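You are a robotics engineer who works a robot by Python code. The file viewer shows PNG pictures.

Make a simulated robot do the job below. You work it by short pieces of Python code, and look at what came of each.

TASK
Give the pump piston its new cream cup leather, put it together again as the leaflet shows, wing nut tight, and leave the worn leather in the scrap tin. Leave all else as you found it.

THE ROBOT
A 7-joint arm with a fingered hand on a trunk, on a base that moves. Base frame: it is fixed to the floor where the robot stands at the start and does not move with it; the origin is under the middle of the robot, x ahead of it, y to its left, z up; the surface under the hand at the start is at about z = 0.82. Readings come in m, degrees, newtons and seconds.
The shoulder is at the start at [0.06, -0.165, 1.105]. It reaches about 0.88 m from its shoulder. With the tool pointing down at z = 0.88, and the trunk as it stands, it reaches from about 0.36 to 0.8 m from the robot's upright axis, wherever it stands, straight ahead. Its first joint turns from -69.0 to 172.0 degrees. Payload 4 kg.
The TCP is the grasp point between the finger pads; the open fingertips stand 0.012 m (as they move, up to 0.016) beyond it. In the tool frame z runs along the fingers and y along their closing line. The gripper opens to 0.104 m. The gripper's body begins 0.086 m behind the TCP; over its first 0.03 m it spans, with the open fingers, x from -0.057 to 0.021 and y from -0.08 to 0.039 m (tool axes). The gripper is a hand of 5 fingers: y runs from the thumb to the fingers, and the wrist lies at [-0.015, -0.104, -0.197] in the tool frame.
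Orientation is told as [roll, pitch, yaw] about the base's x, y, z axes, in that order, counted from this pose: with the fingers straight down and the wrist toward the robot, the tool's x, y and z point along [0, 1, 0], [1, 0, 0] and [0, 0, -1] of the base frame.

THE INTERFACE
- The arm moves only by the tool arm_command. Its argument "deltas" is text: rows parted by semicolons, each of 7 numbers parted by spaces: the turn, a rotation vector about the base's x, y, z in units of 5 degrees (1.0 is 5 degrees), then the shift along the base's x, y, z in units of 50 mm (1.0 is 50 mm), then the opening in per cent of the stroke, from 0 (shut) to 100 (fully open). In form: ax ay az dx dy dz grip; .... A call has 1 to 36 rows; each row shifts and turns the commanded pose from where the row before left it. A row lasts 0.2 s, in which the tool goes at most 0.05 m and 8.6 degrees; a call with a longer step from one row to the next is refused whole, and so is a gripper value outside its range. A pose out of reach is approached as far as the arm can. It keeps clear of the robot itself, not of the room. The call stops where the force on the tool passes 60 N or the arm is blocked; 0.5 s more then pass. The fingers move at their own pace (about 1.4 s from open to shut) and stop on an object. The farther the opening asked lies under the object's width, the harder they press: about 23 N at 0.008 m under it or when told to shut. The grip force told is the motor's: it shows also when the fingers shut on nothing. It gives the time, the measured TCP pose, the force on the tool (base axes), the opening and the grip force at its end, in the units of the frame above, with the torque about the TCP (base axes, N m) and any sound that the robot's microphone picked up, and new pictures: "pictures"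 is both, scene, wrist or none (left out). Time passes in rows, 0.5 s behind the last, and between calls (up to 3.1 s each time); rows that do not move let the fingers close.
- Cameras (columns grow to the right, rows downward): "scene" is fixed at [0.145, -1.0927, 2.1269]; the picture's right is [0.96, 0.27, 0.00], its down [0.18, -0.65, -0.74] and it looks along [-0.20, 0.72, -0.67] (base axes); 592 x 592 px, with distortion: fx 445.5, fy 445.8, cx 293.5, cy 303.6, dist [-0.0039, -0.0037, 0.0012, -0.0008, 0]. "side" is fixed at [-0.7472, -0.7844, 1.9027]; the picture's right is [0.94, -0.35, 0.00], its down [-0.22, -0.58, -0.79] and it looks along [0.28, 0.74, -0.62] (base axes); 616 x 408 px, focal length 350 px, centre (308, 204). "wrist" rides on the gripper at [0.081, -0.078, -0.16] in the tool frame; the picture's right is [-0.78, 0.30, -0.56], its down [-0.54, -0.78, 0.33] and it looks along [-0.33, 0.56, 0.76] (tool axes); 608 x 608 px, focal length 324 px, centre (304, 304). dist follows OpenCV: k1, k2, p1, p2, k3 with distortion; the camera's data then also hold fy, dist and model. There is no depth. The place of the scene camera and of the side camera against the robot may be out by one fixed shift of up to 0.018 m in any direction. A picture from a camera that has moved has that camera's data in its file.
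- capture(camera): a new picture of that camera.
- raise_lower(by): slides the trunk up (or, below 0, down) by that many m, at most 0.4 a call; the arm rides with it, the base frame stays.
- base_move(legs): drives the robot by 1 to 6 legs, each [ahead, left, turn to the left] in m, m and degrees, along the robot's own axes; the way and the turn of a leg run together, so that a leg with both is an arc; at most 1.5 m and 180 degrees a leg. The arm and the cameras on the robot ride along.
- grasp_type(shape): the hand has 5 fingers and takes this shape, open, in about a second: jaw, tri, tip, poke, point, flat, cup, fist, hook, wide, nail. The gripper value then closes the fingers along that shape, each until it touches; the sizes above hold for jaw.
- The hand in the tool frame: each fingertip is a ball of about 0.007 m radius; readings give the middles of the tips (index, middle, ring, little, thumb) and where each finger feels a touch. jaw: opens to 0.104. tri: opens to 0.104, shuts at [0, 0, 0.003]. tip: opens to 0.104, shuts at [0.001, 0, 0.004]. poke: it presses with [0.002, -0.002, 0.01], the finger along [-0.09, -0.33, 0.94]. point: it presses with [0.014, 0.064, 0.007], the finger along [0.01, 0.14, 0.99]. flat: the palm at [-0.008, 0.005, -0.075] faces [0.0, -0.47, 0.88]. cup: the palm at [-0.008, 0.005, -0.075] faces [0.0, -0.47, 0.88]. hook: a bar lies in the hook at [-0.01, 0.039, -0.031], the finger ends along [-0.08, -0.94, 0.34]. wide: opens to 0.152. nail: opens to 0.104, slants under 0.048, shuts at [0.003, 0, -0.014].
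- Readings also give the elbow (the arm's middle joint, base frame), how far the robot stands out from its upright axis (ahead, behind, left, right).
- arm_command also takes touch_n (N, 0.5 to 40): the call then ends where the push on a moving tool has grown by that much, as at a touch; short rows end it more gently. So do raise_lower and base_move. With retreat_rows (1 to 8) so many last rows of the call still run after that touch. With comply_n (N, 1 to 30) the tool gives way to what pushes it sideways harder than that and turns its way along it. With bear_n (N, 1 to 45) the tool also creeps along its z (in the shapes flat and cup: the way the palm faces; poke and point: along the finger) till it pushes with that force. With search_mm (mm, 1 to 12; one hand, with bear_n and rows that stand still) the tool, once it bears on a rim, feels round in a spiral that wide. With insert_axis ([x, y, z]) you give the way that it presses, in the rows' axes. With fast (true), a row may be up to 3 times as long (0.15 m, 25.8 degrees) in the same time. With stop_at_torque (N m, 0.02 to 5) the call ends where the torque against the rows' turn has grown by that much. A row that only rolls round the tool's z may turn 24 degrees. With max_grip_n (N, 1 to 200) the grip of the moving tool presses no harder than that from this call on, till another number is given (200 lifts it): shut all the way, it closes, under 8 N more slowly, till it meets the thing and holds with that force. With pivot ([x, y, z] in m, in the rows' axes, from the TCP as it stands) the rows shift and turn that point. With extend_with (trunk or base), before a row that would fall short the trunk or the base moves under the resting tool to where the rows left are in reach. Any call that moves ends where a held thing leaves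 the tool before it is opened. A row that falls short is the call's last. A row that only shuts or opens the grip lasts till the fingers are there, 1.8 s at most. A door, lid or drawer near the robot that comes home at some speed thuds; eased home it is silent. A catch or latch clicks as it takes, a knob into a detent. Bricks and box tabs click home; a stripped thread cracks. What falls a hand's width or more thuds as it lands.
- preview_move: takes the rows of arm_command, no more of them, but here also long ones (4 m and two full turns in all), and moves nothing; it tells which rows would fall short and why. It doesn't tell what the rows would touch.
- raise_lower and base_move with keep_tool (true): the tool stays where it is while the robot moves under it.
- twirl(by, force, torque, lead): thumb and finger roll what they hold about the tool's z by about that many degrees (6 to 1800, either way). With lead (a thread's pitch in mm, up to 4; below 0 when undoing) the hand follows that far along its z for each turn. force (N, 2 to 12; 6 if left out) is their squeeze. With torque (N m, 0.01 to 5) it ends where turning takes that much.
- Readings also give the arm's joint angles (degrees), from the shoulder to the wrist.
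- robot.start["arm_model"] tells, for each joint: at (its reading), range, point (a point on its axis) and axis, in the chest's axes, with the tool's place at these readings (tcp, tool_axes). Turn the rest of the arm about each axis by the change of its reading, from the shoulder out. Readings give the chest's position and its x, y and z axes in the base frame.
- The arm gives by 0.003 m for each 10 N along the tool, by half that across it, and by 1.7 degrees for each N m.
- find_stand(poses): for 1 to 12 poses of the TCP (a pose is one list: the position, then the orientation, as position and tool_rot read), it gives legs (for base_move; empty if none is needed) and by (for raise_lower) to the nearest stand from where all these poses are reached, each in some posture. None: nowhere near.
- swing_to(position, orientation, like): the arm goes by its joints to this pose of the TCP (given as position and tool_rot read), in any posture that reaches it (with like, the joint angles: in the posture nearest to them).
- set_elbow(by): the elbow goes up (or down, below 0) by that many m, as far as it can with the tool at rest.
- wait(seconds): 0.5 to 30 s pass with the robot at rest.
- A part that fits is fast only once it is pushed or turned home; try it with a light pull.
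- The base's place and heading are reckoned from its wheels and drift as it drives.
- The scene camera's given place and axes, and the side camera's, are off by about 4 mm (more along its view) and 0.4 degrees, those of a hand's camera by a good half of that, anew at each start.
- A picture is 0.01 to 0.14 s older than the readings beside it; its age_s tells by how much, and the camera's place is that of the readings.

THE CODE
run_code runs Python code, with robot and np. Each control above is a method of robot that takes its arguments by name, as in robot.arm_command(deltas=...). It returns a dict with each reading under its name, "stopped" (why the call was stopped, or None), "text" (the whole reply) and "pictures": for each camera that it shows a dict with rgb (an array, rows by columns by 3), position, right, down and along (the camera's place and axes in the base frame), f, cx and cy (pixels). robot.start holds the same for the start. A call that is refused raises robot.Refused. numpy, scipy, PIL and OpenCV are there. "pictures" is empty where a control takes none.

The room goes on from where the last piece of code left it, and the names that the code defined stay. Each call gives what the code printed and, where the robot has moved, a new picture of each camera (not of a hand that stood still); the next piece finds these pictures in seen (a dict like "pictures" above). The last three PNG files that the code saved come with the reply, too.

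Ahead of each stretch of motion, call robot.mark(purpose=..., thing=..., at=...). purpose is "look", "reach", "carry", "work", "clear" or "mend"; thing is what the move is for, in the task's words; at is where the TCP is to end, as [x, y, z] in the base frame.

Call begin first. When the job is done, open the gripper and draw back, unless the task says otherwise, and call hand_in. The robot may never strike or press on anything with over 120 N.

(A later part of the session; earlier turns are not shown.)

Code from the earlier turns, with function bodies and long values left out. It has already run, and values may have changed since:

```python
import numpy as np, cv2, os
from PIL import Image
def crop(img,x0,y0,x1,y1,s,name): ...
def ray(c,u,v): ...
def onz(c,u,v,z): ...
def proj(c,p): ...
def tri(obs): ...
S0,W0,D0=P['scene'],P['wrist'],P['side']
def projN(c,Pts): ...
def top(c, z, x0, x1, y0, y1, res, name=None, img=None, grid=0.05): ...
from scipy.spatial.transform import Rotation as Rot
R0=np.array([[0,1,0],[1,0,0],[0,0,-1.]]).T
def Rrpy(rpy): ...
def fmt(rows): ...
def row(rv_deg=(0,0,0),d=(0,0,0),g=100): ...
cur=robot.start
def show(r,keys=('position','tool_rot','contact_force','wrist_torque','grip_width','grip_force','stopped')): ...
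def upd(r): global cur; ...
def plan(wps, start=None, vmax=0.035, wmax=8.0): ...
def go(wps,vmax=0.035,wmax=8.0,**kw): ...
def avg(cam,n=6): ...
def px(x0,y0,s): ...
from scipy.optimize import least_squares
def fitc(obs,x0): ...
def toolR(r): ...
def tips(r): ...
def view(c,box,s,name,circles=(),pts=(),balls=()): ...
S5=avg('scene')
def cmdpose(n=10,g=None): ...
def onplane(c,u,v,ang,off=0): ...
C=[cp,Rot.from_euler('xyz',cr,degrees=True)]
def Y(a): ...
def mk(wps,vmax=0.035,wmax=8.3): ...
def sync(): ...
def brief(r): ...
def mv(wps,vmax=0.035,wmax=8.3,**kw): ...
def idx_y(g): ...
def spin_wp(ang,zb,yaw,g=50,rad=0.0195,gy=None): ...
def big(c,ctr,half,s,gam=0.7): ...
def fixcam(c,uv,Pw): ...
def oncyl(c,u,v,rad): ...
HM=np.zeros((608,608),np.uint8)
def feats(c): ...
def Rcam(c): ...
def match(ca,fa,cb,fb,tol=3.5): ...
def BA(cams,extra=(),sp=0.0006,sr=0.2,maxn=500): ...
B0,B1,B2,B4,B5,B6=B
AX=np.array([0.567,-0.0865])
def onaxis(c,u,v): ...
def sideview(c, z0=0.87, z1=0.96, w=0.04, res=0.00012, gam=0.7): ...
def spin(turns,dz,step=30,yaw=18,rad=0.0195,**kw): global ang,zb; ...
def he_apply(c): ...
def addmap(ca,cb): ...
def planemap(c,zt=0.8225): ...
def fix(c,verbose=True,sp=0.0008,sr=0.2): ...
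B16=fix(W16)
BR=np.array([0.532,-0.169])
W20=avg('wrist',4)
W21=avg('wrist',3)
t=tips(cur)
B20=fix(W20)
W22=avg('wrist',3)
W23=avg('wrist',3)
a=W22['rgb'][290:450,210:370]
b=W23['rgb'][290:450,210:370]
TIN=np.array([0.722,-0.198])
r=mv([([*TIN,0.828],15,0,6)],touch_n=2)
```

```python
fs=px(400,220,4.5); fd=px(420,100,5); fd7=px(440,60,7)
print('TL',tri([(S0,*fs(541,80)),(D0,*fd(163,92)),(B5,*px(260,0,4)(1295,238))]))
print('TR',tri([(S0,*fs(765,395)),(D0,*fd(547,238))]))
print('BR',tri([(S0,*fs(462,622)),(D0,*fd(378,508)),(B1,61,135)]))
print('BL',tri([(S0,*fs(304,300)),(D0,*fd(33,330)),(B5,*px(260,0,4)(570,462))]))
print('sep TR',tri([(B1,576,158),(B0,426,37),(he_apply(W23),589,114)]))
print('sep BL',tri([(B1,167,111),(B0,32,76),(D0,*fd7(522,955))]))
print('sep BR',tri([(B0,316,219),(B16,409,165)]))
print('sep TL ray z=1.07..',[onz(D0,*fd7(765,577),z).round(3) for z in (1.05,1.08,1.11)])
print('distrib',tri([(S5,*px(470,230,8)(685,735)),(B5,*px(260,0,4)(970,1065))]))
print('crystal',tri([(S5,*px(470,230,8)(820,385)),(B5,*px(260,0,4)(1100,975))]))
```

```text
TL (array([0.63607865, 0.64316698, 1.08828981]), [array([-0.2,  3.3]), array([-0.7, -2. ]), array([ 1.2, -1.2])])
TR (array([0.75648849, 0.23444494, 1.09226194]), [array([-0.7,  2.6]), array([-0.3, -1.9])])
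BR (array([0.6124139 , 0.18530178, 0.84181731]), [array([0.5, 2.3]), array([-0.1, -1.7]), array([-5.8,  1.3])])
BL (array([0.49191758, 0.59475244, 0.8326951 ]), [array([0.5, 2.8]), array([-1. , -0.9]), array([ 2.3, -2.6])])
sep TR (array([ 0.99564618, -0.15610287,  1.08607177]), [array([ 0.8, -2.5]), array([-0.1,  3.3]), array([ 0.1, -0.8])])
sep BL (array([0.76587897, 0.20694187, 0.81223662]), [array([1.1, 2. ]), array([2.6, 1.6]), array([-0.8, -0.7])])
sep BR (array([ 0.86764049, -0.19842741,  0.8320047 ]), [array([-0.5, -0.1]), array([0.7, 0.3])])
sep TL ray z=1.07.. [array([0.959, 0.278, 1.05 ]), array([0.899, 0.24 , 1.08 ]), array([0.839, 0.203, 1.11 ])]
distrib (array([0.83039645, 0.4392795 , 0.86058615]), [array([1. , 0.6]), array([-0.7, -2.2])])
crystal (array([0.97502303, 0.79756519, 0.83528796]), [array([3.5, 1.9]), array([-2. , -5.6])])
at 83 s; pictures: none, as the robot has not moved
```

```python
Rt=toolR(robot.start); Rc0=Rt.T@Rcam(W0); Pc0=Rt.T@(W0['position']-np.array(robot.start['position']))
def camat(p,rpy):
    R=Rrpy(rpy)@R0; M=R@Rc0
    return dict(position=np.array(p)+R@Pc0,right=M[:,0],down=M[:,1],along=M[:,2],f=324.1,cx=304,cy=304)
U=np.array([np.cos(np.radians(15.5)),np.sin(np.radians(15.5))]); V=np.array([U[1],-U[0]])
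def uv2(u,v,z=0.83): q=u*U+v*V; return [q[0],q[1],z]
def touv(p): return np.round([np.array(p[:2])@U,np.array(p[:2])@V],3)
print([touv(p) for p in [(0.49,0.595),(0.61,0.19),(0.636,0.643),(0.756,0.234),(0.766,0.207),(0.875,-0.2),(0.996,-0.156),(0.83,0.44),(0.52,-0.33),(0.975,0.8)]])
pts=np.array([uv2(u,v) for u in np.arange(0.85,1.1,0.04) for v in np.arange(-0.58,0,0.04)]+[uv2(u,v) for u in np.arange(1.0,1.5,0.04) for v in np.arange(0,0.45,0.04)])
best=[]
for yaw in range(0,100,10):
  for pitch in (-20,-10,0,10):
    for roll in (-20,-10,0,10,20):
        c=camat([0,0,0],[roll,pitch,yaw]); p=np.array([0.68,0.06,1.55])-c['position']; c=camat(p,[roll,pitch,yaw])
        u,v=projN(c,pts); ok=(u>8)&(u<600)&(v>8)&(v<600); ok[ok]=HM[v[ok].astype(int),u[ok].astype(int)]==0
        best.append((ok.mean()-0.0003*(abs(pitch)+abs(roll)),ok.mean(),roll,pitch,yaw,p.round(3)))
best.sort(key=lambda b:-b[0])
for b in best[:8]: print(b)
print(robot.find_stand(poses=[list(best[0][5])+list(best[0][2:5])])['text'])
```

```text
[array([ 0.631, -0.442]), array([ 0.639, -0.02 ]), array([ 0.785, -0.45 ]), array([ 0.791, -0.023]), array([0.793, 0.005]), array([0.79 , 0.427]), array([0.918, 0.416]), array([ 0.917, -0.202]), array([0.413, 0.457]), array([ 1.153, -0.51 ])]
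(np.float64(0.8607318007662835), np.float64(0.8697318007662835), -20, -10, 80, array([0.824, 0.134, 1.443]))
(np.float64(0.8445747126436781), np.float64(0.8505747126436781), -20, 0, 90, array([0.809, 0.138, 1.428]))
(np.float64(0.833911877394636), np.float64(0.842911877394636), -20, -10, 70, array([0.834, 0.108, 1.443]))
(np.float64(0.8215862068965517), np.float64(0.8275862068965517), -20, 0, 70, array([0.828, 0.089, 1.428]))
(np.float64(0.8139233716475096), np.float64(0.8199233716475096), -20, 0, 60, array([0.83 , 0.063, 1.428]))
(np.float64(0.8024291187739464), np.float64(0.8084291187739464), -20, 0, 80, array([0.82 , 0.114, 1.428]))
(np.float64(0.7994291187739464), np.float64(0.8084291187739464), -20, -10, 90, array([0.809, 0.158, 1.443]))
(np.float64(0.7611149425287356), np.float64(0.7701149425287356), 20, 10, 0, array([0.726, 0.04 , 1.363]))
legs: [[0.225, 0.075, 0.0]]
by: 0.3
at 83 s; pictures: scene, wrist, side
```

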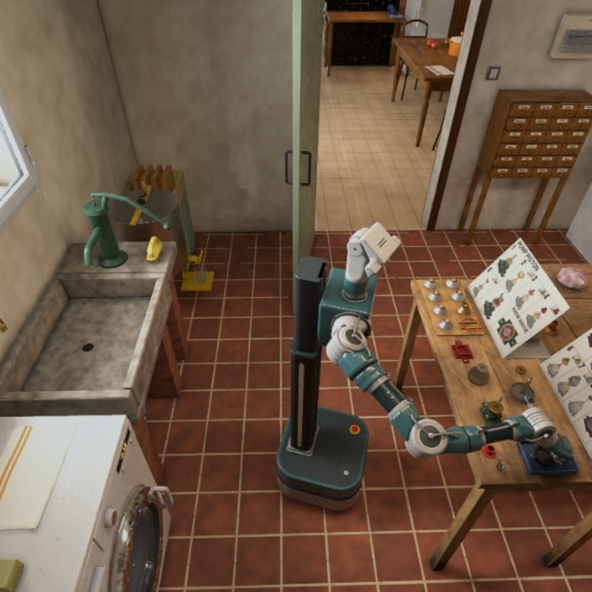

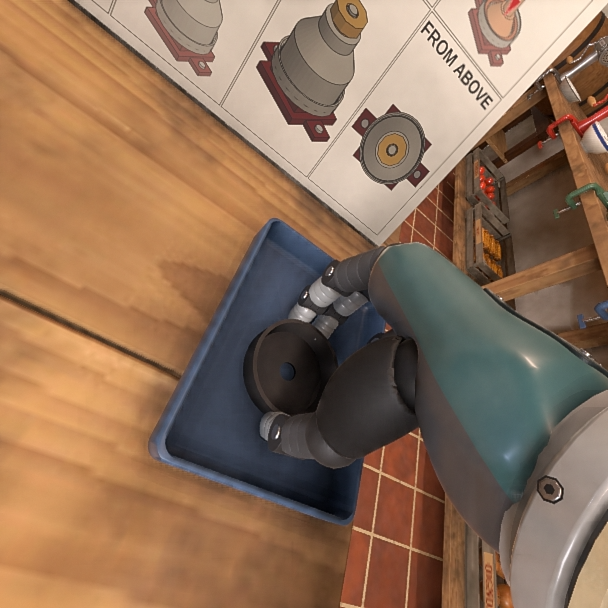

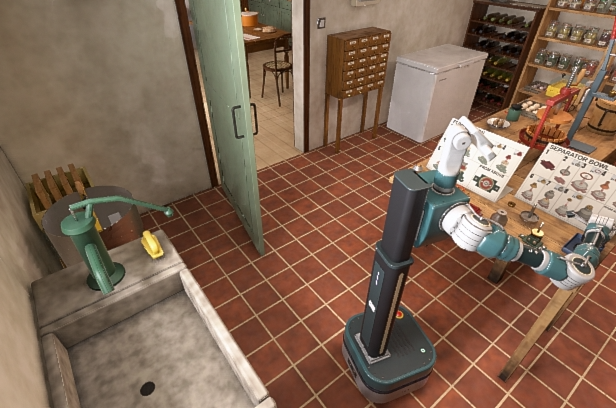

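```python
def quad(u0,u1,v0,v1): return (u0,u1,v0,v1)
LEAF=[(0.632,0.788,-0.45,-0.018),(0.79,0.925,0.0,0.425)]
def occl(o,Pn):
    ou,ov,oz=o[:2]@U,o[:2]@V,o[2]; pu=Pn[:,:2]@U; pv=Pn[:,:2]@V; pz=Pn[:,2]; out=np.zeros(len(Pn),bool)
    for u0,u1,v0,v1 in LEAF:
        k=(u1-u0)/(1.09-0.822); f=lambda u,z:u-u0-k*(z-0.822)
        a=f(ou,oz); b=f(pu,pz); t=a/(a-b+1e-12); z=oz+t*(pz-oz); v=ov+t*(pv-ov)
        out|=(t>0)&(t<1)&(z<1.09)&(z>0.82)&(v>v0)&(v<v1)
    return out
def vis(c,Pn,hand=False):
    u,v=projN(c,Pn); h,w=(608,608) if hand else c['rgb'].shape[:2]
    ok=(u>6)&(u<w-6)&(v>6)&(v<h-6)
    if hand: ok[ok]=HM[v[ok].astype(int),u[ok].astype(int)]==0
    return ok&~occl(c['position'],Pn)
pts=np.array([uv2(u,v) for u in np.arange(0.85,1.7,0.03) for v in np.arange(-0.57,0.44,0.03) if not (u<1.0 and v>0)])
hid=pts[~vis(S0,pts)&~vis(D0,pts)]; print(len(pts),len(hid))
wt=np.exp(-(hid[:,:2]@U-0.85)/0.25)
best=[]; rng=np.random.default_rng(0)
for i in range(30000):
    rpy=[rng.uniform(-30,35),rng.uniform(-35,20),rng.uniform(-20,90)]
    d=np.array([1,rng.uniform(-0.1,0.8),rng.uniform(0,0.8)]); d=d/np.linalg.norm(d)*0.62
    R=Rrpy(rpy)@R0; p=np.array([0.06,-0.165,1.405])+d-R@[-0.015,-0.104,-0.197]
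    c=camat(p,rpy); s=(vis(c,hid,True)*wt).sum()/wt.sum(); best.append((round(s-0.0005*(abs(rpy[0])+abs(rpy[1])),3),round(s,3),np.round(rpy),p.round(3),c['position'].round(3)))
best.sort(key=lambda b:-b[0])
for b in best[:10]: print(b)
```

```text
911 560
(np.float64(0.875), np.float64(0.901), array([33., 20., -8.]), array([0.677, 0.158, 1.393]), array([0.661, 0.141, 1.585]))
(np.float64(0.854), np.float64(0.877), array([ 31.,  15., -15.]), array([0.712, 0.142, 1.357]), array([0.682, 0.134, 1.548]))
(np.float64(0.85), np.float64(0.875), array([ 33.,  18., -14.]), array([0.709, 0.065, 1.426]), array([0.686, 0.05 , 1.617]))
(np.float64(0.847), np.float64(0.87), array([ 30.,  16., -19.]), array([0.686, 0.205, 1.339]), array([0.658, 0.205, 1.53 ]))
(np.float64(0.846), np.float64(0.871), array([ 34.,  17., -20.]), array([0.7  , 0.127, 1.442]), array([0.67 , 0.114, 1.633]))
(np.float64(0.844), np.float64(0.87), array([ 33.,  18., -11.]), array([0.716, 0.102, 1.363]), array([0.693, 0.085, 1.555]))
(np.float64(0.844), np.float64(0.865), array([ 28.,  14., -13.]), array([0.676, 0.149, 1.438]), array([0.644, 0.153, 1.629]))
(np.float64(0.843), np.float64(0.87), array([ 35.,  19., -10.]), array([0.701, 0.092, 1.418]), array([0.681, 0.069, 1.609]))
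(np.float64(0.84), np.float64(0.866), array([ 34.,  18., -17.]), array([0.699, 0.206, 1.315]), array([0.671, 0.189, 1.506]))
(np.float64(0.821), np.float64(0.847), array([34., 18., -9.]), array([0.713, 0.132, 1.322]), array([0.69 , 0.113, 1.513]))
at 83 s; pictures: none, as the robot has not moved
```

```python
C[1]=Y(15)
rows,_,_=mk([([0.69,0.13,1.09],[32,18,-10],68)]); t=robot.preview_move(deltas=fmt(rows))['text']; print(t)
assert t.startswith('every')
robot.mark(purpose='clear',thing='worn leather',at=[0.722,-0.198,1.138])
r=mv([(C[0]+[0,0,0.0003],15,68)])
r=upd(robot.raise_lower(by=0.3)); print(r['text']); C[0]=C[0]+[0,0,0.3]
robot.mark(purpose='look',thing='new cream cup leather',at=[0.69,0.13,1.39])
r=mv([([0.69,0.13,1.39],[32,18,-10],72)],vmax=0.042)
```

```text
every row is in reach
fingertips at the last pose, as now bent (base frame): [[0.72, 0.134, 1.082], [0.716, 0.12, 1.073], [0.689, 0.073, 1.132], [0.685, 0.061, 1.129], [0.657, 0.137, 1.098]]
time: 84.5 | position: [0.7206, -0.1972, 0.838] | tool_rot: [0.0, 0.1, 14.9] | contact_force: [0.0, -0.3, -0.1] | wrist_torque: [0.01, 0.0, -0.02] | grip_width: 0.0713 | grip_force: 0.0 | fingertips: [[0.0085, 0.0422, 0.0042], [-0.0083, 0.042, 0.0037], [-0.0252, -0.0073, -0.0562], [-0.0373, -0.0079, -0.0636], [0.0004, -0.0436, 0.0027]]
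time: 88.8
position: [0.7215, -0.1977, 1.1367]
tool_rot: [0.0, 0.2, 14.9]
contact_force: [0.2, 0.8, -0.6]
wrist_torque: [-0.01, 0.0, -0.02]
grip_width: 0.0713
grip_force: 0.1
shape: tri
fingertips: [[0.0085, 0.0422, 0.0042], [-0.0083, 0.042, 0.0037], [-0.025, -0.0073, -0.0552], [-0.0361, -0.0081, -0.0624], [0.0004, -0.0436, 0.0027]]
joint angles: [69.9, 38.2, -66.3, 68.3, 63.2, -57.8, 13.3]
elbow: [0.3236, -0.3631, 1.3241]
trunk travel left (down, up): [-0.906, 0.004]
robot x, y, heading: [0.0029, 0.0002, -0.1]
stands out: [0.794, 0.24, 0.24, 0.44]
chest position: [0.0048, -0.003, 1.4083]
chest axes: [[1.0, 0.0018, -0.0034], [-0.0018, 1.0, 0.0028], [0.0034, -0.0028, 1.0]]
time: 91.8 | position: [0.6882, 0.133, 1.3892] | tool_rot: [31.8, 17.8, -10.0] | contact_force: [-0.8, -0.1, -0.1] | wrist_torque: [-0.02, -0.02, -0.01] | grip_width: 0.0756 | grip_force: 0.0 | fingertips: [[0.0086, 0.0445, 0.0042], [-0.0075, 0.0443, 0.0045], [-0.025, -0.0073, -0.0552], [-0.0361, -0.0081, -0.0624], [0.0001, -0.0451, 0.0029]]
at 92 s; pictures: scene, wrist, side
```

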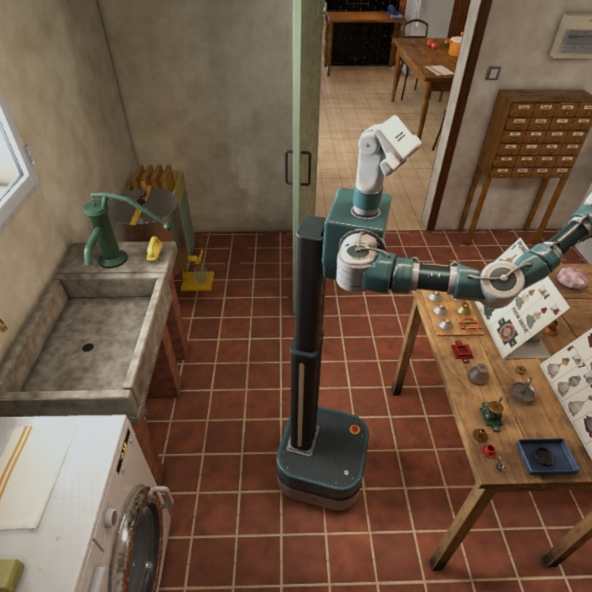

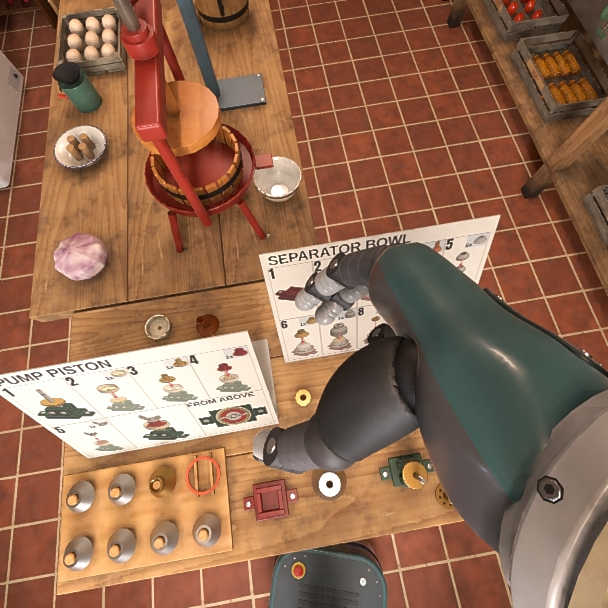

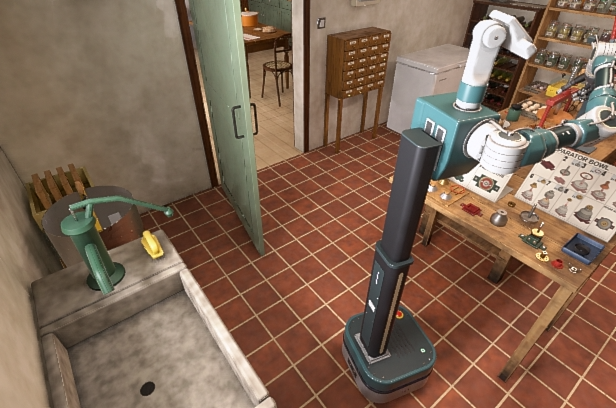

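```python
W24=avg('wrist',6); B24=he_apply(W24)
crop(W24['rgb'],120,295,240,355,10,'a.png')
top(B24,0.8225,0.2,1.3,-0.3,0.95,0.001,'b.png',None,0.1)
p=onz(B24,158,327,0.83); print(p,touv(p)); p=onz(B24,207,325,0.84); print(p,touv(p))
for uv in [(0,375),(246,332),(260,255),(72,312),(31,318),(178,250),(265,236),(56,593)]:
    print(uv,[ (onz(B24,*uv,z).round(3),touv(onz(B24,*uv,z))) for z in (0.8225,1.09)])
```

```text
[0.79793271 0.51750133 0.83      ] [ 0.907 -0.285]
[0.81573722 0.39590176 0.84      ] [ 0.892 -0.164]
(0, 375) [(array([0.638, 0.868, 0.822]), array([ 0.847, -0.666])), (array([0.648, 0.604, 1.09 ]), array([ 0.786, -0.409]))]
(246, 332) [(array([0.814, 0.304, 0.822]), array([ 0.866, -0.076])), (array([0.762, 0.238, 1.09 ]), array([ 0.798, -0.026]))]
(260, 255) [(array([1.019, 0.306, 0.822]), array([ 1.064, -0.023])), (array([0.895, 0.24 , 1.09 ]), array([0.926, 0.008]))]
(72, 312) [(array([0.809, 0.749, 0.823]), array([ 0.98 , -0.506])), (array([0.759, 0.526, 1.09 ]), array([ 0.872, -0.305]))]
(31, 318) [(array([0.781, 0.848, 0.822]), array([ 0.98 , -0.609])), (array([0.741, 0.591, 1.09 ]), array([ 0.872, -0.371]))]
(178, 250) [(array([1.009, 0.525, 0.822]), array([ 1.112, -0.236])), (array([0.888, 0.381, 1.09 ]), array([ 0.957, -0.13 ]))]
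(265, 236) [(array([1.076, 0.303, 0.822]), array([ 1.117, -0.004])), (array([0.931, 0.237, 1.09 ]), array([0.961, 0.02 ]))]
(56, 593) [(array([0.254, 0.578, 0.822]), array([ 0.399, -0.489])), (array([0.399, 0.416, 1.09 ]), array([ 0.496, -0.294]))]
at 92 s; pictures: a.png, b.png
```

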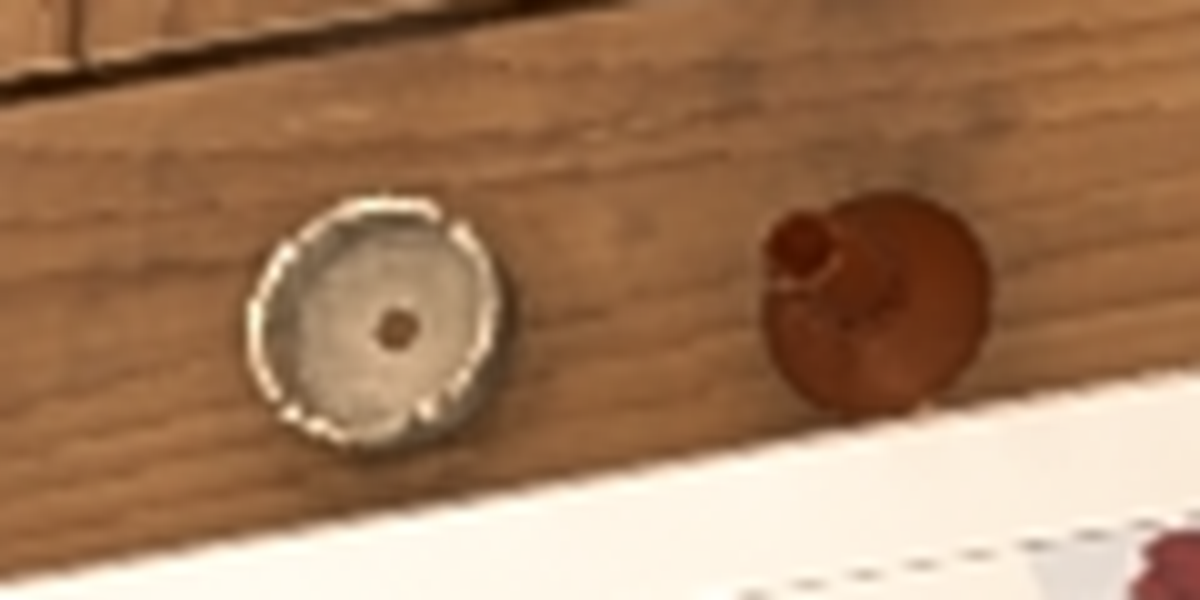

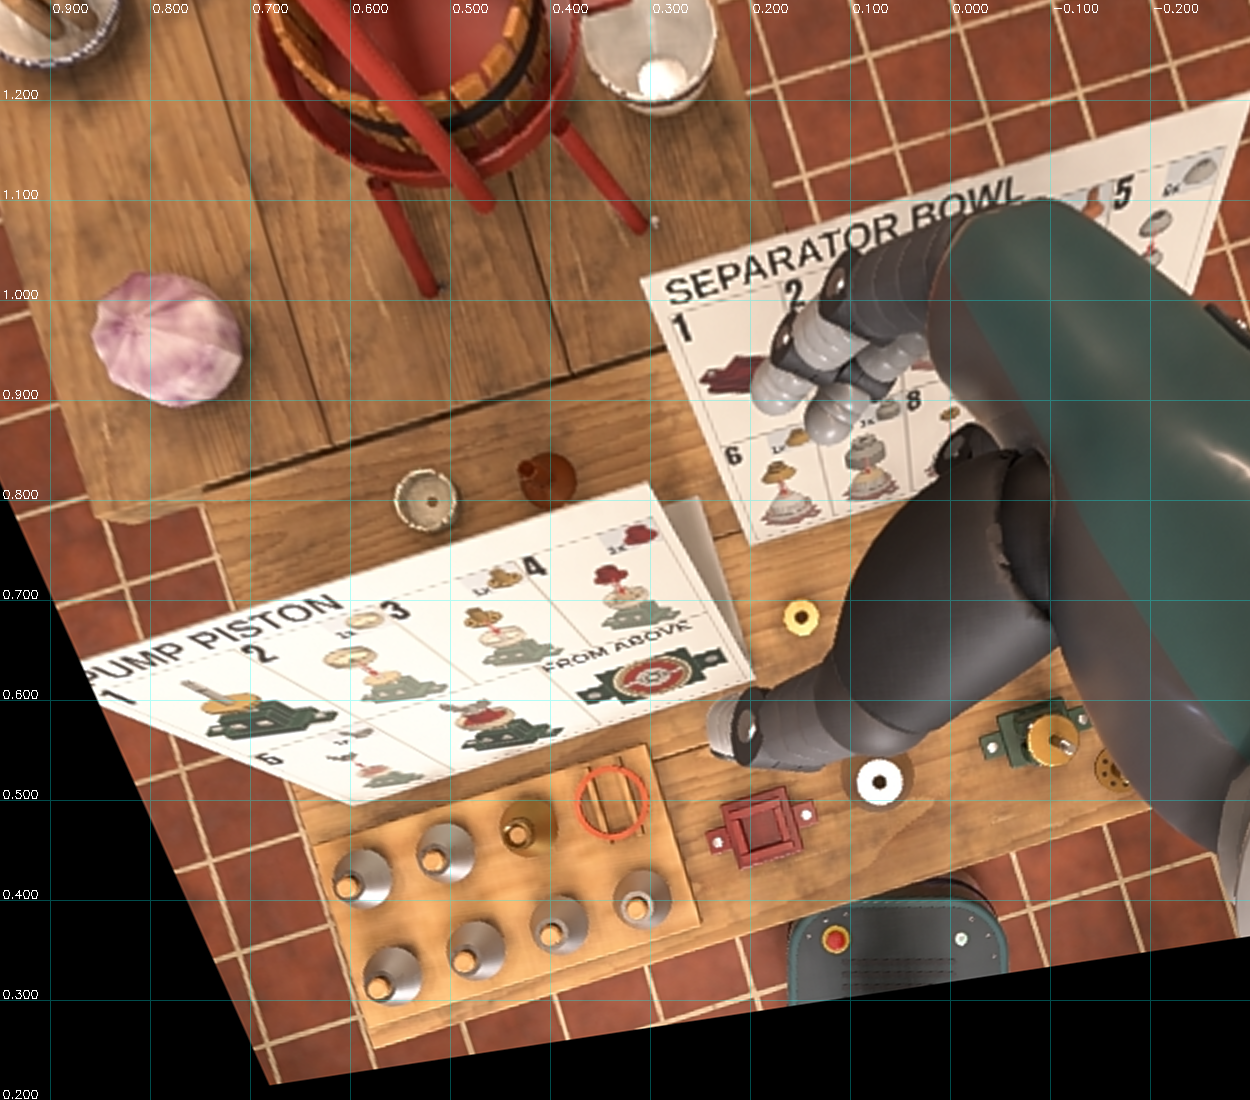

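```python
S24=avg('scene',4); D24=avg('side',4)
crop(S24['rgb'],260,200,460,590,3.2,'a.png')
crop(D24['rgb'],320,60,616,408,3.5,'b.png')
top(S24,0.0,-0.6,1.0,-0.6,1.4,0.0017,'c.png',None,0.2)
for n,uv in [('LF',(398,393)),('RF',(437,567)),('RB',(550,563))]:
    p=onz(S24,*uv,0); print(n,p.round(3),touv(p))
print(cur['joint angles'],cur['elbow'],cur['chest position'])
```

```text
LF [0.31  0.593 0.   ] [ 0.458 -0.489]
RF [ 0.564 -0.286  0.   ] [0.467 0.427]
RB [ 1.039 -0.14   0.   ] [0.963 0.413]
[92.2, 3.2, -57.0, 53.3, 66.4, -83.6, 70.4] [0.3985, -0.165, 1.4327] [0.0047, -0.0007, 1.4105]
at 92 s; pictures: a.png, b.png, c.png
```

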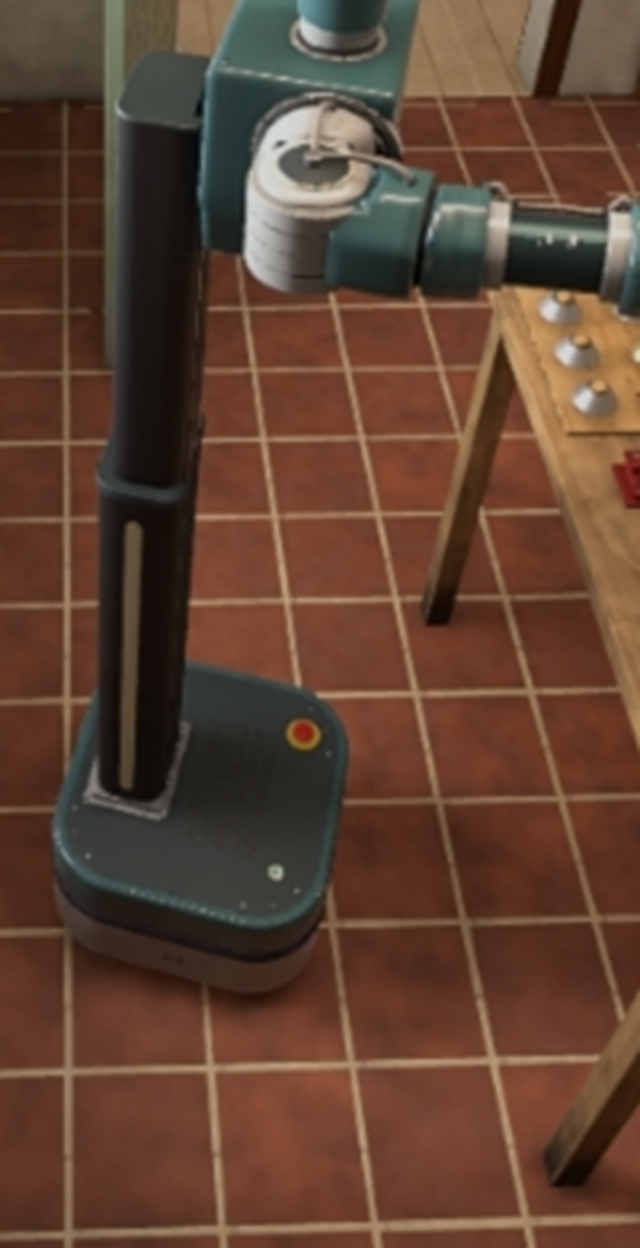

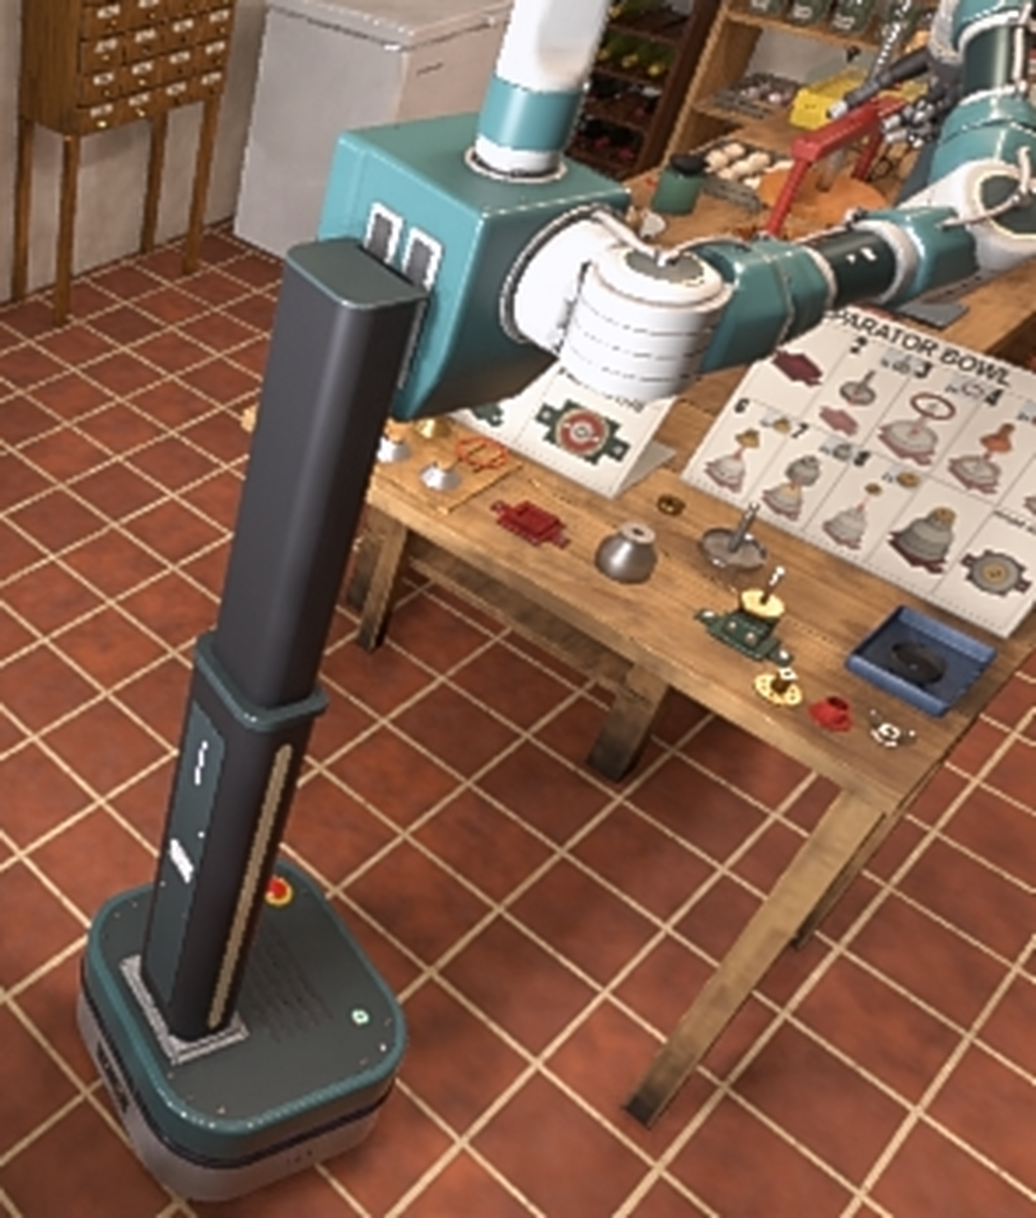

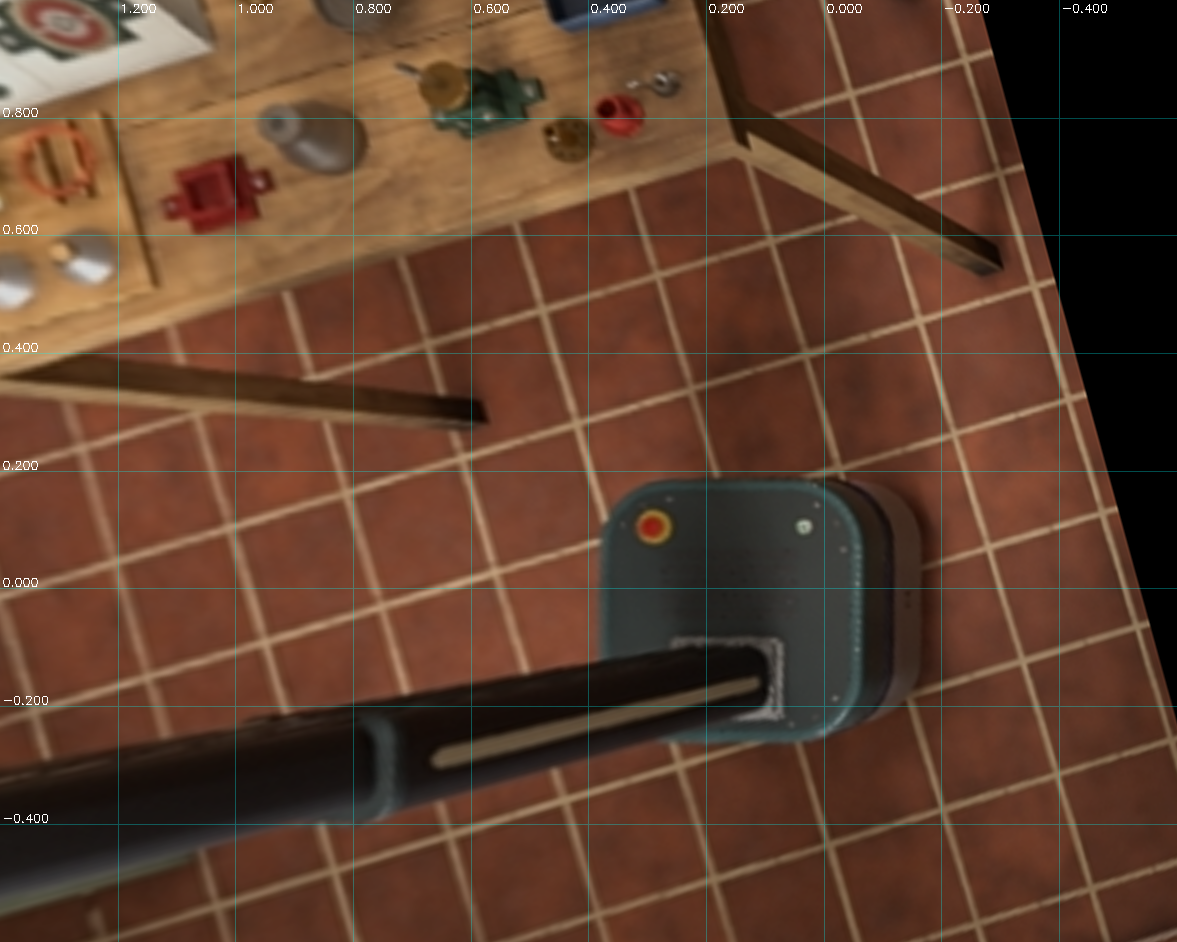

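```python
AM=robot.start['arm_model']; Aat=np.array(AM['at']); Apt=np.array(AM['point']); Aax=np.array(AM['axis']); Aax/=np.linalg.norm(Aax,axis=1,keepdims=True)
Alim=np.array(AM['range']); Atcp=np.array(AM['tcp']); ATR=np.array(AM['tool_axes']).T
def fk(q,Rb=np.eye(3),pb=np.zeros(3)):
    R=Rb.copy(); t=pb.copy(); pts=[]
    for i in range(7):
        pts.append(R@Apt[i]+t)
        Ri=Rot.from_rotvec(Aax[i]*np.radians(q[i]-Aat[i])).as_matrix()
        t=t+R@(Apt[i]-Ri@Apt[i]); R=R@Ri
    return R@Atcp+t,R@ATR,np.array(pts)
def chest(r): return np.array(r['chest axes']).T,np.array(r['chest position'])
p,R,J=fk(cur['joint angles'],*chest(cur)); print(p,cur['position'],J[3],cur['elbow'])
def leafdist(Pn):
    Pn=np.atleast_2d(Pn); pu=Pn[:,:2]@U; pv=Pn[:,:2]@V; out=np.full(len(Pn),9.)
    for u0,u1,v0,v1 in [(0.632,0.795,-0.455,-0.015),(0.79,0.93,0.0,0.425)]:
        a=np.array([u0,0.822]); b=np.array([u1,1.093]); q=np.stack([pu,Pn[:,2]],1)
        t=np.clip((q-a)@(b-a)/((b-a)@(b-a)),0,1); d=np.linalg.norm(q-a-t[:,None]*(b-a),axis=1)
        out=np.minimum(out,np.hypot(d,np.maximum(0,np.maximum(v0-pv,pv-v1))))
    return out
def clear(q,Rb,pb):
    p,R,J=fk(q,Rb,pb); s=np.linspace(0,1,12)[:,None]
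    hand=np.array([[0,0.06,-0.03],[0.01,0.05,-0.08],[0,-0.055,-0.03],[0,-0.06,-0.1],[-0.04,0.02,-0.08]])@R.T+p
    return dict(upper=(leafdist(J[1]+s*(J[3]-J[1]))-0.055).min(),elbow=leafdist(J[3])[0]-0.075,fore=(leafdist(J[3]+s*(J[5]-J[3]))-0.045).min(),wrist=leafdist(J[5])[0]-0.06,cam=leafdist(p+R@Pc0)[0]-0.035,hand=(leafdist(hand)-0.02).min())
def ik(p,Rt_,Rb,pb,q0,ez=None):
    def res(q):
        pp,R,J=fk(q,Rb,pb); e=[(pp-p)*1000,Rot.from_matrix(R@Rt_.T).as_rotvec(degrees=True)*3,(q-q0)*0.002]
        if ez is not None: e.append([(J[3][2]-ez)*100])
        return np.concatenate(e)
    s=least_squares(res,np.clip(q0,Alim[:,0]+6,Alim[:,1]-6),bounds=(Alim[:,0]+5,Alim[:,1]-5)); return s.x,np.linalg.norm(s.fun[:6])
LE=np.array([0.798,0.516,0.835])
hd=30; bc=np.array(uv2(0.39,-0.17))[:2]; Rb=Y(hd).as_matrix(); print(bc)
for yaw in (120,135):
  for h in (1.15,1.22,1.29):
    for ez in (1.2,1.25,1.3):
        pb=np.array([*bc,h]); q,e=ik(LE,Y(yaw).as_matrix()@R0,Rb,pb,np.array([110,30,-100,80,120,-60,-70.]),ez)
        J=fk(q,Rb,pb)[2]
        print(yaw,h,ez,'err %.1f'%e,q.round(),'elb',touv(J[3]),J[3][2].round(3),{k:round(float(v),3) for k,v in clear(q,Rb,pb).items()})
```

```text
[0.6861161 0.1354019 1.3908293] [0.6882, 0.133, 1.3892] [ 0.40224564 -0.16402571  1.43415868] [0.3985, -0.165, 1.4327]
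[0.33038535 0.26804014]
120 1.15 1.2 err 0.0 [ 102.   30. -129.   88.  145.  -35.  -70.] elb [0.814 0.052] 1.2 {'upper': 0.063, 'elbow': 0.052, 'fore': 0.037, 'wrist': 0.104, 'cam': 0.063, 'hand': 0.149}
120 1.15 1.25 err 0.5 [ 106.   27. -138.   88.  159.  -32.  -79.] elb [0.813 0.032] 1.225 {'upper': 0.075, 'elbow': 0.066, 'fore': 0.046, 'wrist': 0.104, 'cam': 0.063, 'hand': 0.148}
120 1.15 1.3 err 1.3 [ 107.   26. -138.   89.  159.  -32.  -79.] elb [0.813 0.031] 1.226 {'upper': 0.077, 'elbow': 0.067, 'fore': 0.046, 'wrist': 0.102, 'cam': 0.062, 'hand': 0.148}
120 1.22 1.2 err 0.0 [  88.   31. -121.   82.  134.  -35.  -69.] elb [0.816 0.053] 1.2 {'upper': 0.07, 'elbow': 0.054, 'fore': 0.038, 'wrist': 0.104, 'cam': 0.063, 'hand': 0.149}
120 1.22 1.25 err 0.1 [  97.   25. -137.   82.  159.  -29.  -85.] elb [0.823 0.021] 1.243 {'upper': 0.096, 'elbow': 0.081, 'fore': 0.055, 'wrist': 0.104, 'cam': 0.063, 'hand': 0.149}
120 1.22 1.3 err 1.0 [  97.   25. -137.   83.  159.  -29.  -85.] elb [0.823 0.02 ] 1.244 {'upper': 0.097, 'elbow': 0.083, 'fore': 0.056, 'wrist': 0.103, 'cam': 0.062, 'hand': 0.148}
120 1.29 1.2 err 0.0 [  74.   30. -111.   74.  125.  -37.  -71.] elb [0.806 0.047] 1.2 {'upper': 0.069, 'elbow': 0.049, 'fore': 0.033, 'wrist': 0.104, 'cam': 0.063, 'hand': 0.149}
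120 1.29 1.25 err 0.0 [  85.   24. -132.   74.  155.  -29.  -88.] elb [0.822 0.012] 1.25 {'upper': 0.107, 'elbow': 0.087, 'fore': 0.057, 'wrist': 0.104, 'cam': 0.063, 'hand': 0.149}
120 1.29 1.3 err 0.8 [  86.   23. -134.   74.  159.  -28.  -90.] elb [0.823 0.007] 1.256 {'upper': 0.112, 'elbow': 0.092, 'fore': 0.059, 'wrist': 0.103, 'cam': 0.062, 'hand': 0.148}
135 1.15 1.2 err 0.0 [ 101.   26. -131.   81.  154.  -46.  -89.] elb [0.819 0.026] 1.2 {'upper': 0.054, 'elbow': 0.042, 'fore': 0.045, 'wrist': 0.127, 'cam': 0.086, 'hand': 0.139}
135 1.15 1.25 err 0.7 [ 103.   24. -135.   81.  159.  -45.  -92.] elb [0.818 0.018] 1.211 {'upper': 0.061, 'elbow': 0.049, 'fore': 0.05, 'wrist': 0.126, 'cam': 0.085, 'hand': 0.139}
135 1.15 1.3 err 1.5 [ 104.   24. -135.   81.  159.  -45.  -92.] elb [0.818 0.018] 1.212 {'upper': 0.062, 'elbow': 0.051, 'fore': 0.05, 'wrist': 0.124, 'cam': 0.084, 'hand': 0.138}
135 1.22 1.2 err 0.0 [  88.   27. -122.   75.  143.  -46.  -87.] elb [0.822 0.028] 1.2 {'upper': 0.06, 'elbow': 0.043, 'fore': 0.045, 'wrist': 0.127, 'cam': 0.086, 'hand': 0.139}
135 1.22 1.25 err 0.3 [  94.   22. -134.   75.  159.  -43.  -97.] elb [0.825 0.004] 1.231 {'upper': 0.083, 'elbow': 0.068, 'fore': 0.061, 'wrist': 0.126, 'cam': 0.085, 'hand': 0.139}
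135 1.22 1.3 err 1.2 [  94.   22. -135.   75.  159.  -42.  -97.] elb [0.825 0.004] 1.233 {'upper': 0.084, 'elbow': 0.069, 'fore': 0.062, 'wrist': 0.125, 'cam': 0.084, 'hand': 0.138}
135 1.29 1.2 err 0.0 [  74.   25. -112.   66.  133.  -48.  -89.] elb [0.811 0.021] 1.2 {'upper': 0.059, 'elbow': 0.039, 'fore': 0.041, 'wrist': 0.127, 'cam': 0.086, 'hand': 0.139}
135 1.29 1.25 err 0.1 [  84.   20. -133.   66.  159.  -42. -102.] elb [ 0.823 -0.011] 1.245 {'upper': 0.1, 'elbow': 0.08, 'fore': 0.065, 'wrist': 0.126, 'cam': 0.086, 'hand': 0.139}
135 1.29 1.3 err 0.9 [  84.   20. -133.   66.  159.  -42. -102.] elb [ 0.823 -0.012] 1.246 {'upper': 0.101, 'elbow': 0.081, 'fore': 0.066, 'wrist': 0.125, 'cam': 0.085, 'hand': 0.139}
at 92 s; pictures: none, as the robot has not moved
```

```python
YL=128; H=1.25
Qs,e=ik(LE,Y(YL).as_matrix()@R0,Rb,np.array([*bc,H]),np.array([88,24,-128,75,148,-37,-88.]),1.232); print(Qs.round(),e,clear(Qs,Rb,np.array([*bc,H])))
Qh,e=ik(np.array([*LE[:2],1.17]),Y(YL).as_matrix()@R0,Rb,np.array([*bc,1.41]),Qs,1.50); print(Qh.round(),e,clear(Qh,Rb,np.array([*bc,1.41])),fk(Qh,Rb,np.array([*bc,1.41]))[2][3])
x0,y0,h0=cur['robot x, y, heading']
rel=Rb.T@(np.array([*LE[:2],0])-[*bc,0]); ph=Y(h0).apply(rel)+[x0,y0,1.17]; print(ph)
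robot.mark(purpose='reach',thing='new cream cup leather',at=[float(x) for x in LE])
r=upd(robot.swing_to(position=[float(x) for x in ph],orientation=[0,0,YL-hd+h0],like=[float(x) for x in Qh])); print(r['text'])
```

```text
[  89.   25. -130.   75.  152.  -37.  -89.] 2.7655662366069608e-05 {'upper': np.float64(0.08837581396624783), 'elbow': np.float64(0.0703401596351396), 'fore': np.float64(0.05737225415848744), 'wrist': np.float64(0.11648890534962889), 'cam': np.float64(0.07478773600029821), 'hand': np.float64(0.143298936461825)}
[ 109.   30. -128.   88.  150.  -47.  -75.] 6.432240015817457e-05 {'upper': np.float64(0.33615284495805836), 'elbow': np.float64(0.33781662950279306), 'fore': np.float64(0.27543933897061096), 'wrist': np.float64(0.26043933897061095), 'cam': np.float64(0.2104110655086641), 'hand': np.float64(0.11911958125088574)} [0.78962546 0.16359569 1.50000137]
[ 0.53181201 -0.01979094  1.17      ]
time: 95.0
position: [0.5305, -0.0189, 1.1702]
tool_rot: [-0.1, -0.3, 97.9]
contact_force: [0.4, -0.1, 0.3]
wrist_torque: [0.0, 0.01, 0.0]
grip_width: 0.0756
grip_force: 0.0
shape: tri
fingertips: [[0.0086, 0.0445, 0.0042], [-0.0075, 0.0443, 0.0045], [-0.025, -0.0073, -0.0552], [-0.0361, -0.0081, -0.0624], [0.0001, -0.0451, 0.0029]]
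joint angles: [106.9, 32.4, -122.5, 88.8, 143.3, -47.7, -69.5]
elbow: [0.3442, -0.3331, 1.4854]
trunk travel left (down, up): [-0.906, 0.004]
robot x, y, heading: [0.0029, 0.0002, -0.1]
stands out: [0.616, 0.24, 0.24, 0.417]
chest position: [0.0048, -0.0036, 1.4085]
chest axes: [[1.0, 0.0017, -0.0031], [-0.0017, 1.0, 0.0023], [0.0031, -0.0023, 1.0]]
at 95 s; pictures: scene, wrist, side
```

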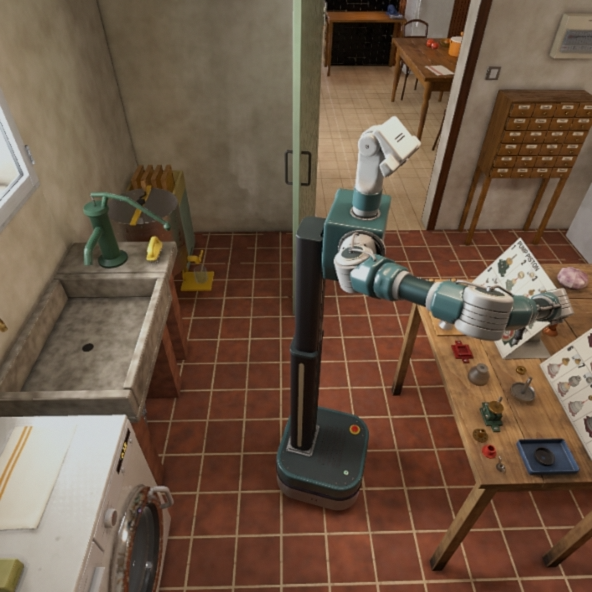

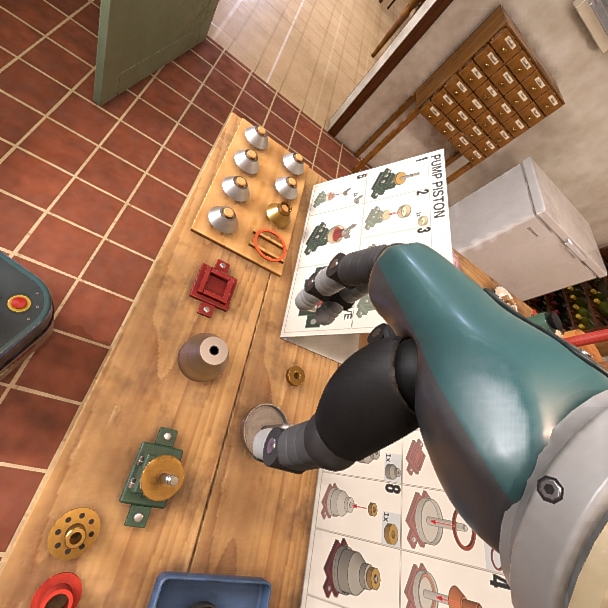

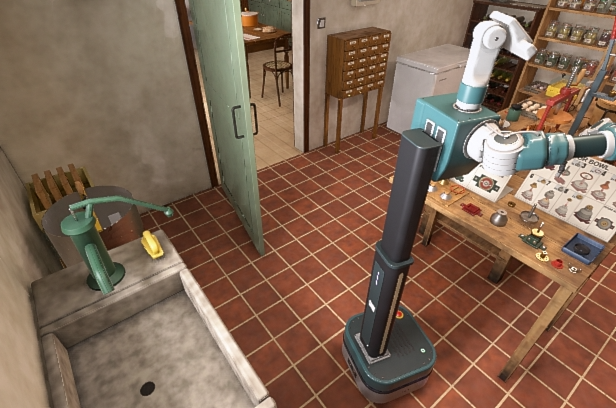

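```python
W25=seen['wrist']; B25=he_apply(W25)
tl=tri([(B25,443,149.5),(B5,*px(260,0,4)(1295,238))]); print(tl,touv(tl[0]))
assert tl[0][2]<1.11
def leg(x,y,hdg):
    x0,y0,h0=cur['robot x, y, heading']; d=Y(-h0).apply([x-x0,y-y0,0])[:2]; th=np.radians(hdg-h0)
    A=np.eye(2) if abs(th)<1e-4 else np.array([[np.sin(th),-(1-np.cos(th))],[1-np.cos(th),np.sin(th)]])/th
    a=np.linalg.solve(A,d); return [float(a[0]),float(a[1]),float(hdg-h0)]
L=leg(*bc,30); print(L)
r=upd(robot.base_move(legs=[L])); print(r['text'])
```

```text
(array([0.63652012, 0.63323041, 1.08683884]), [array([-0.6, -0.5]), array([0.8, 0.6])]) [ 0.783 -0.44 ]
[0.389965679516048, 0.17631123807772014, 30.1]
time: 98.7
position: [0.7909, 0.5175, 1.1694]
tool_rot: [0.0, -0.1, 128.2]
contact_force: [0.5, 0.9, 0.6]
wrist_torque: [-0.04, 0.01, -0.02]
grip_width: 0.0756
grip_force: 0.0
shape: tri
fingertips: [[0.0086, 0.0445, 0.0042], [-0.0075, 0.0443, 0.0045], [-0.025, -0.0073, -0.0552], [-0.0361, -0.0081, -0.0624], [0.0001, -0.0451, 0.0029]]
joint angles: [106.8, 32.4, -122.4, 88.7, 143.2, -47.9, -69.4]
elbow: [0.7873, 0.1559, 1.4833]
trunk travel left (down, up): [-0.904, 0.006]
robot x, y, heading: [0.3231, 0.2646, 30.3]
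stands out: [0.617, 0.24, 0.24, 0.416]
chest position: [0.3275, 0.2656, 1.4085]
chest axes: [[0.8623, 0.5064, -0.0033], [-0.5064, 0.8623, 0.002], [0.0039, 0.0, 1.0]]
at 99 s; pictures: scene, wrist, side
```

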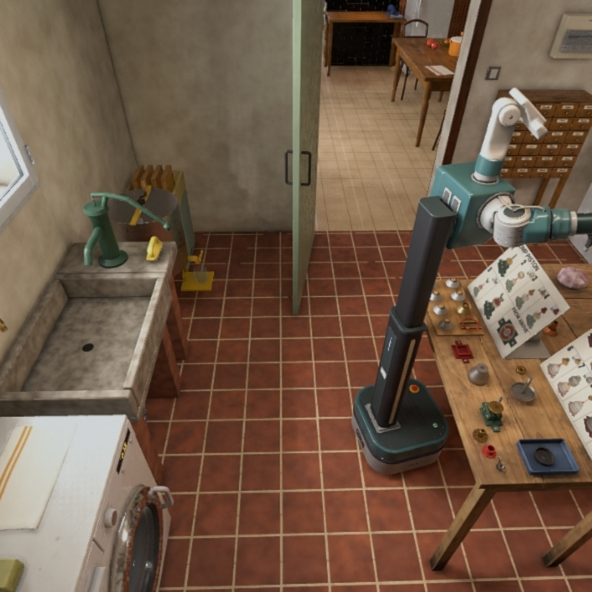

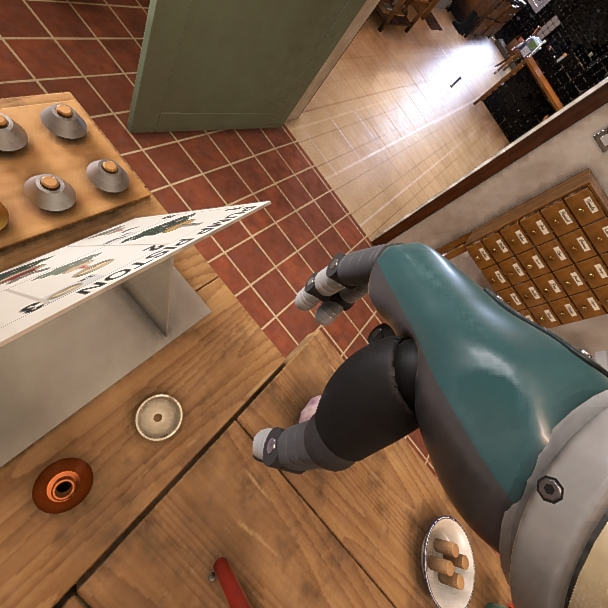

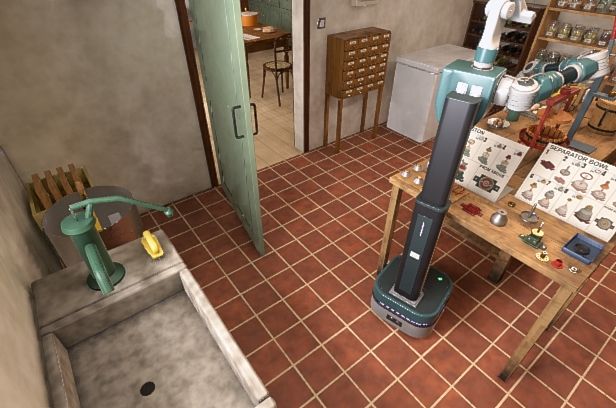

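```python
W26=avg('wrist',5); B26=he_apply(W26)
crop(W26['rgb'],120,380,200,455,12,'a.png')
p=onz(B26,157.5,417.5,0.8245); print('hole',p,touv(p))
for uv in [(270,202),(0,346)]: q=onz(B26,*uv,1.087); print('edge',q,touv(q))
for uv in [(211,312),(0,467),(167,335)]: q=onz(B26,*uv,0.823); print('foot',q,touv(q))
q=onz(B26,62,486,0.83); print('cone',q,touv(q))
Rb2,pb2=chest(cur)
for zt,h in [(1.0,1.4085),(0.835,1.25)]:
    pb=pb2.copy(); pb[2]=h
    for ez in (None,h-0.02+ (0.0 if h<1.3 else 0.0)):
        q,e=ik(np.array([p[0],p[1],zt]),Y(YL).as_matrix()@R0,Rb2,pb,np.array(cur['joint angles']),ez); J=fk(q,Rb2,pb)[2]
        print(zt,h,ez,q.round(),round(e,2),J[3].round(3),{k:round(float(v),3) for k,v in clear(q,Rb2,pb).items()})
```

```text
hole [0.79337869 0.5086906  0.8245    ] [ 0.9   -0.278]
edge [0.63560782 0.63233272 1.087     ] [ 0.781 -0.439]
edge [0.7090048  0.39696907 1.087     ] [ 0.789 -0.193]
foot [0.67530834 0.644427   0.823     ] [ 0.823 -0.441]
foot [0.7653125  0.35045041 0.823     ] [ 0.831 -0.133]
foot [0.68805237 0.56404456 0.823     ] [ 0.814 -0.36 ]
cone [0.81407268 0.39185711 0.83      ] [ 0.889 -0.16 ]
1.0 1.4085 None [  86.   29. -123.   77.  141.  -39.  -82.] 0.0 [0.797 0.18  1.377] {'upper': 0.235, 'elbow': 0.215, 'fore': 0.145, 'wrist': 0.13, 'cam': 0.055, 'hand': 0.058}
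1.0 1.4085 1.3885 [  89.   27. -127.   77.  147.  -38.  -86.] 0.0 [0.797 0.189 1.388] {'upper': 0.245, 'elbow': 0.225, 'fore': 0.145, 'wrist': 0.13, 'cam': 0.055, 'hand': 0.058}
0.835 1.25 None [  85.   29. -123.   77.  141.  -39.  -83.] 0.0 [0.797 0.182 1.214] {'upper': 0.078, 'elbow': 0.059, 'fore': 0.045, 'wrist': 0.11, 'cam': 0.069, 'hand': 0.138}
0.835 1.25 1.23 [  89.   26. -129.   77.  150.  -37.  -88.] 0.0 [0.797 0.194 1.23 ] {'upper': 0.089, 'elbow': 0.07, 'fore': 0.053, 'wrist': 0.11, 'cam': 0.069, 'hand': 0.138}
at 99 s; pictures: a.png
```

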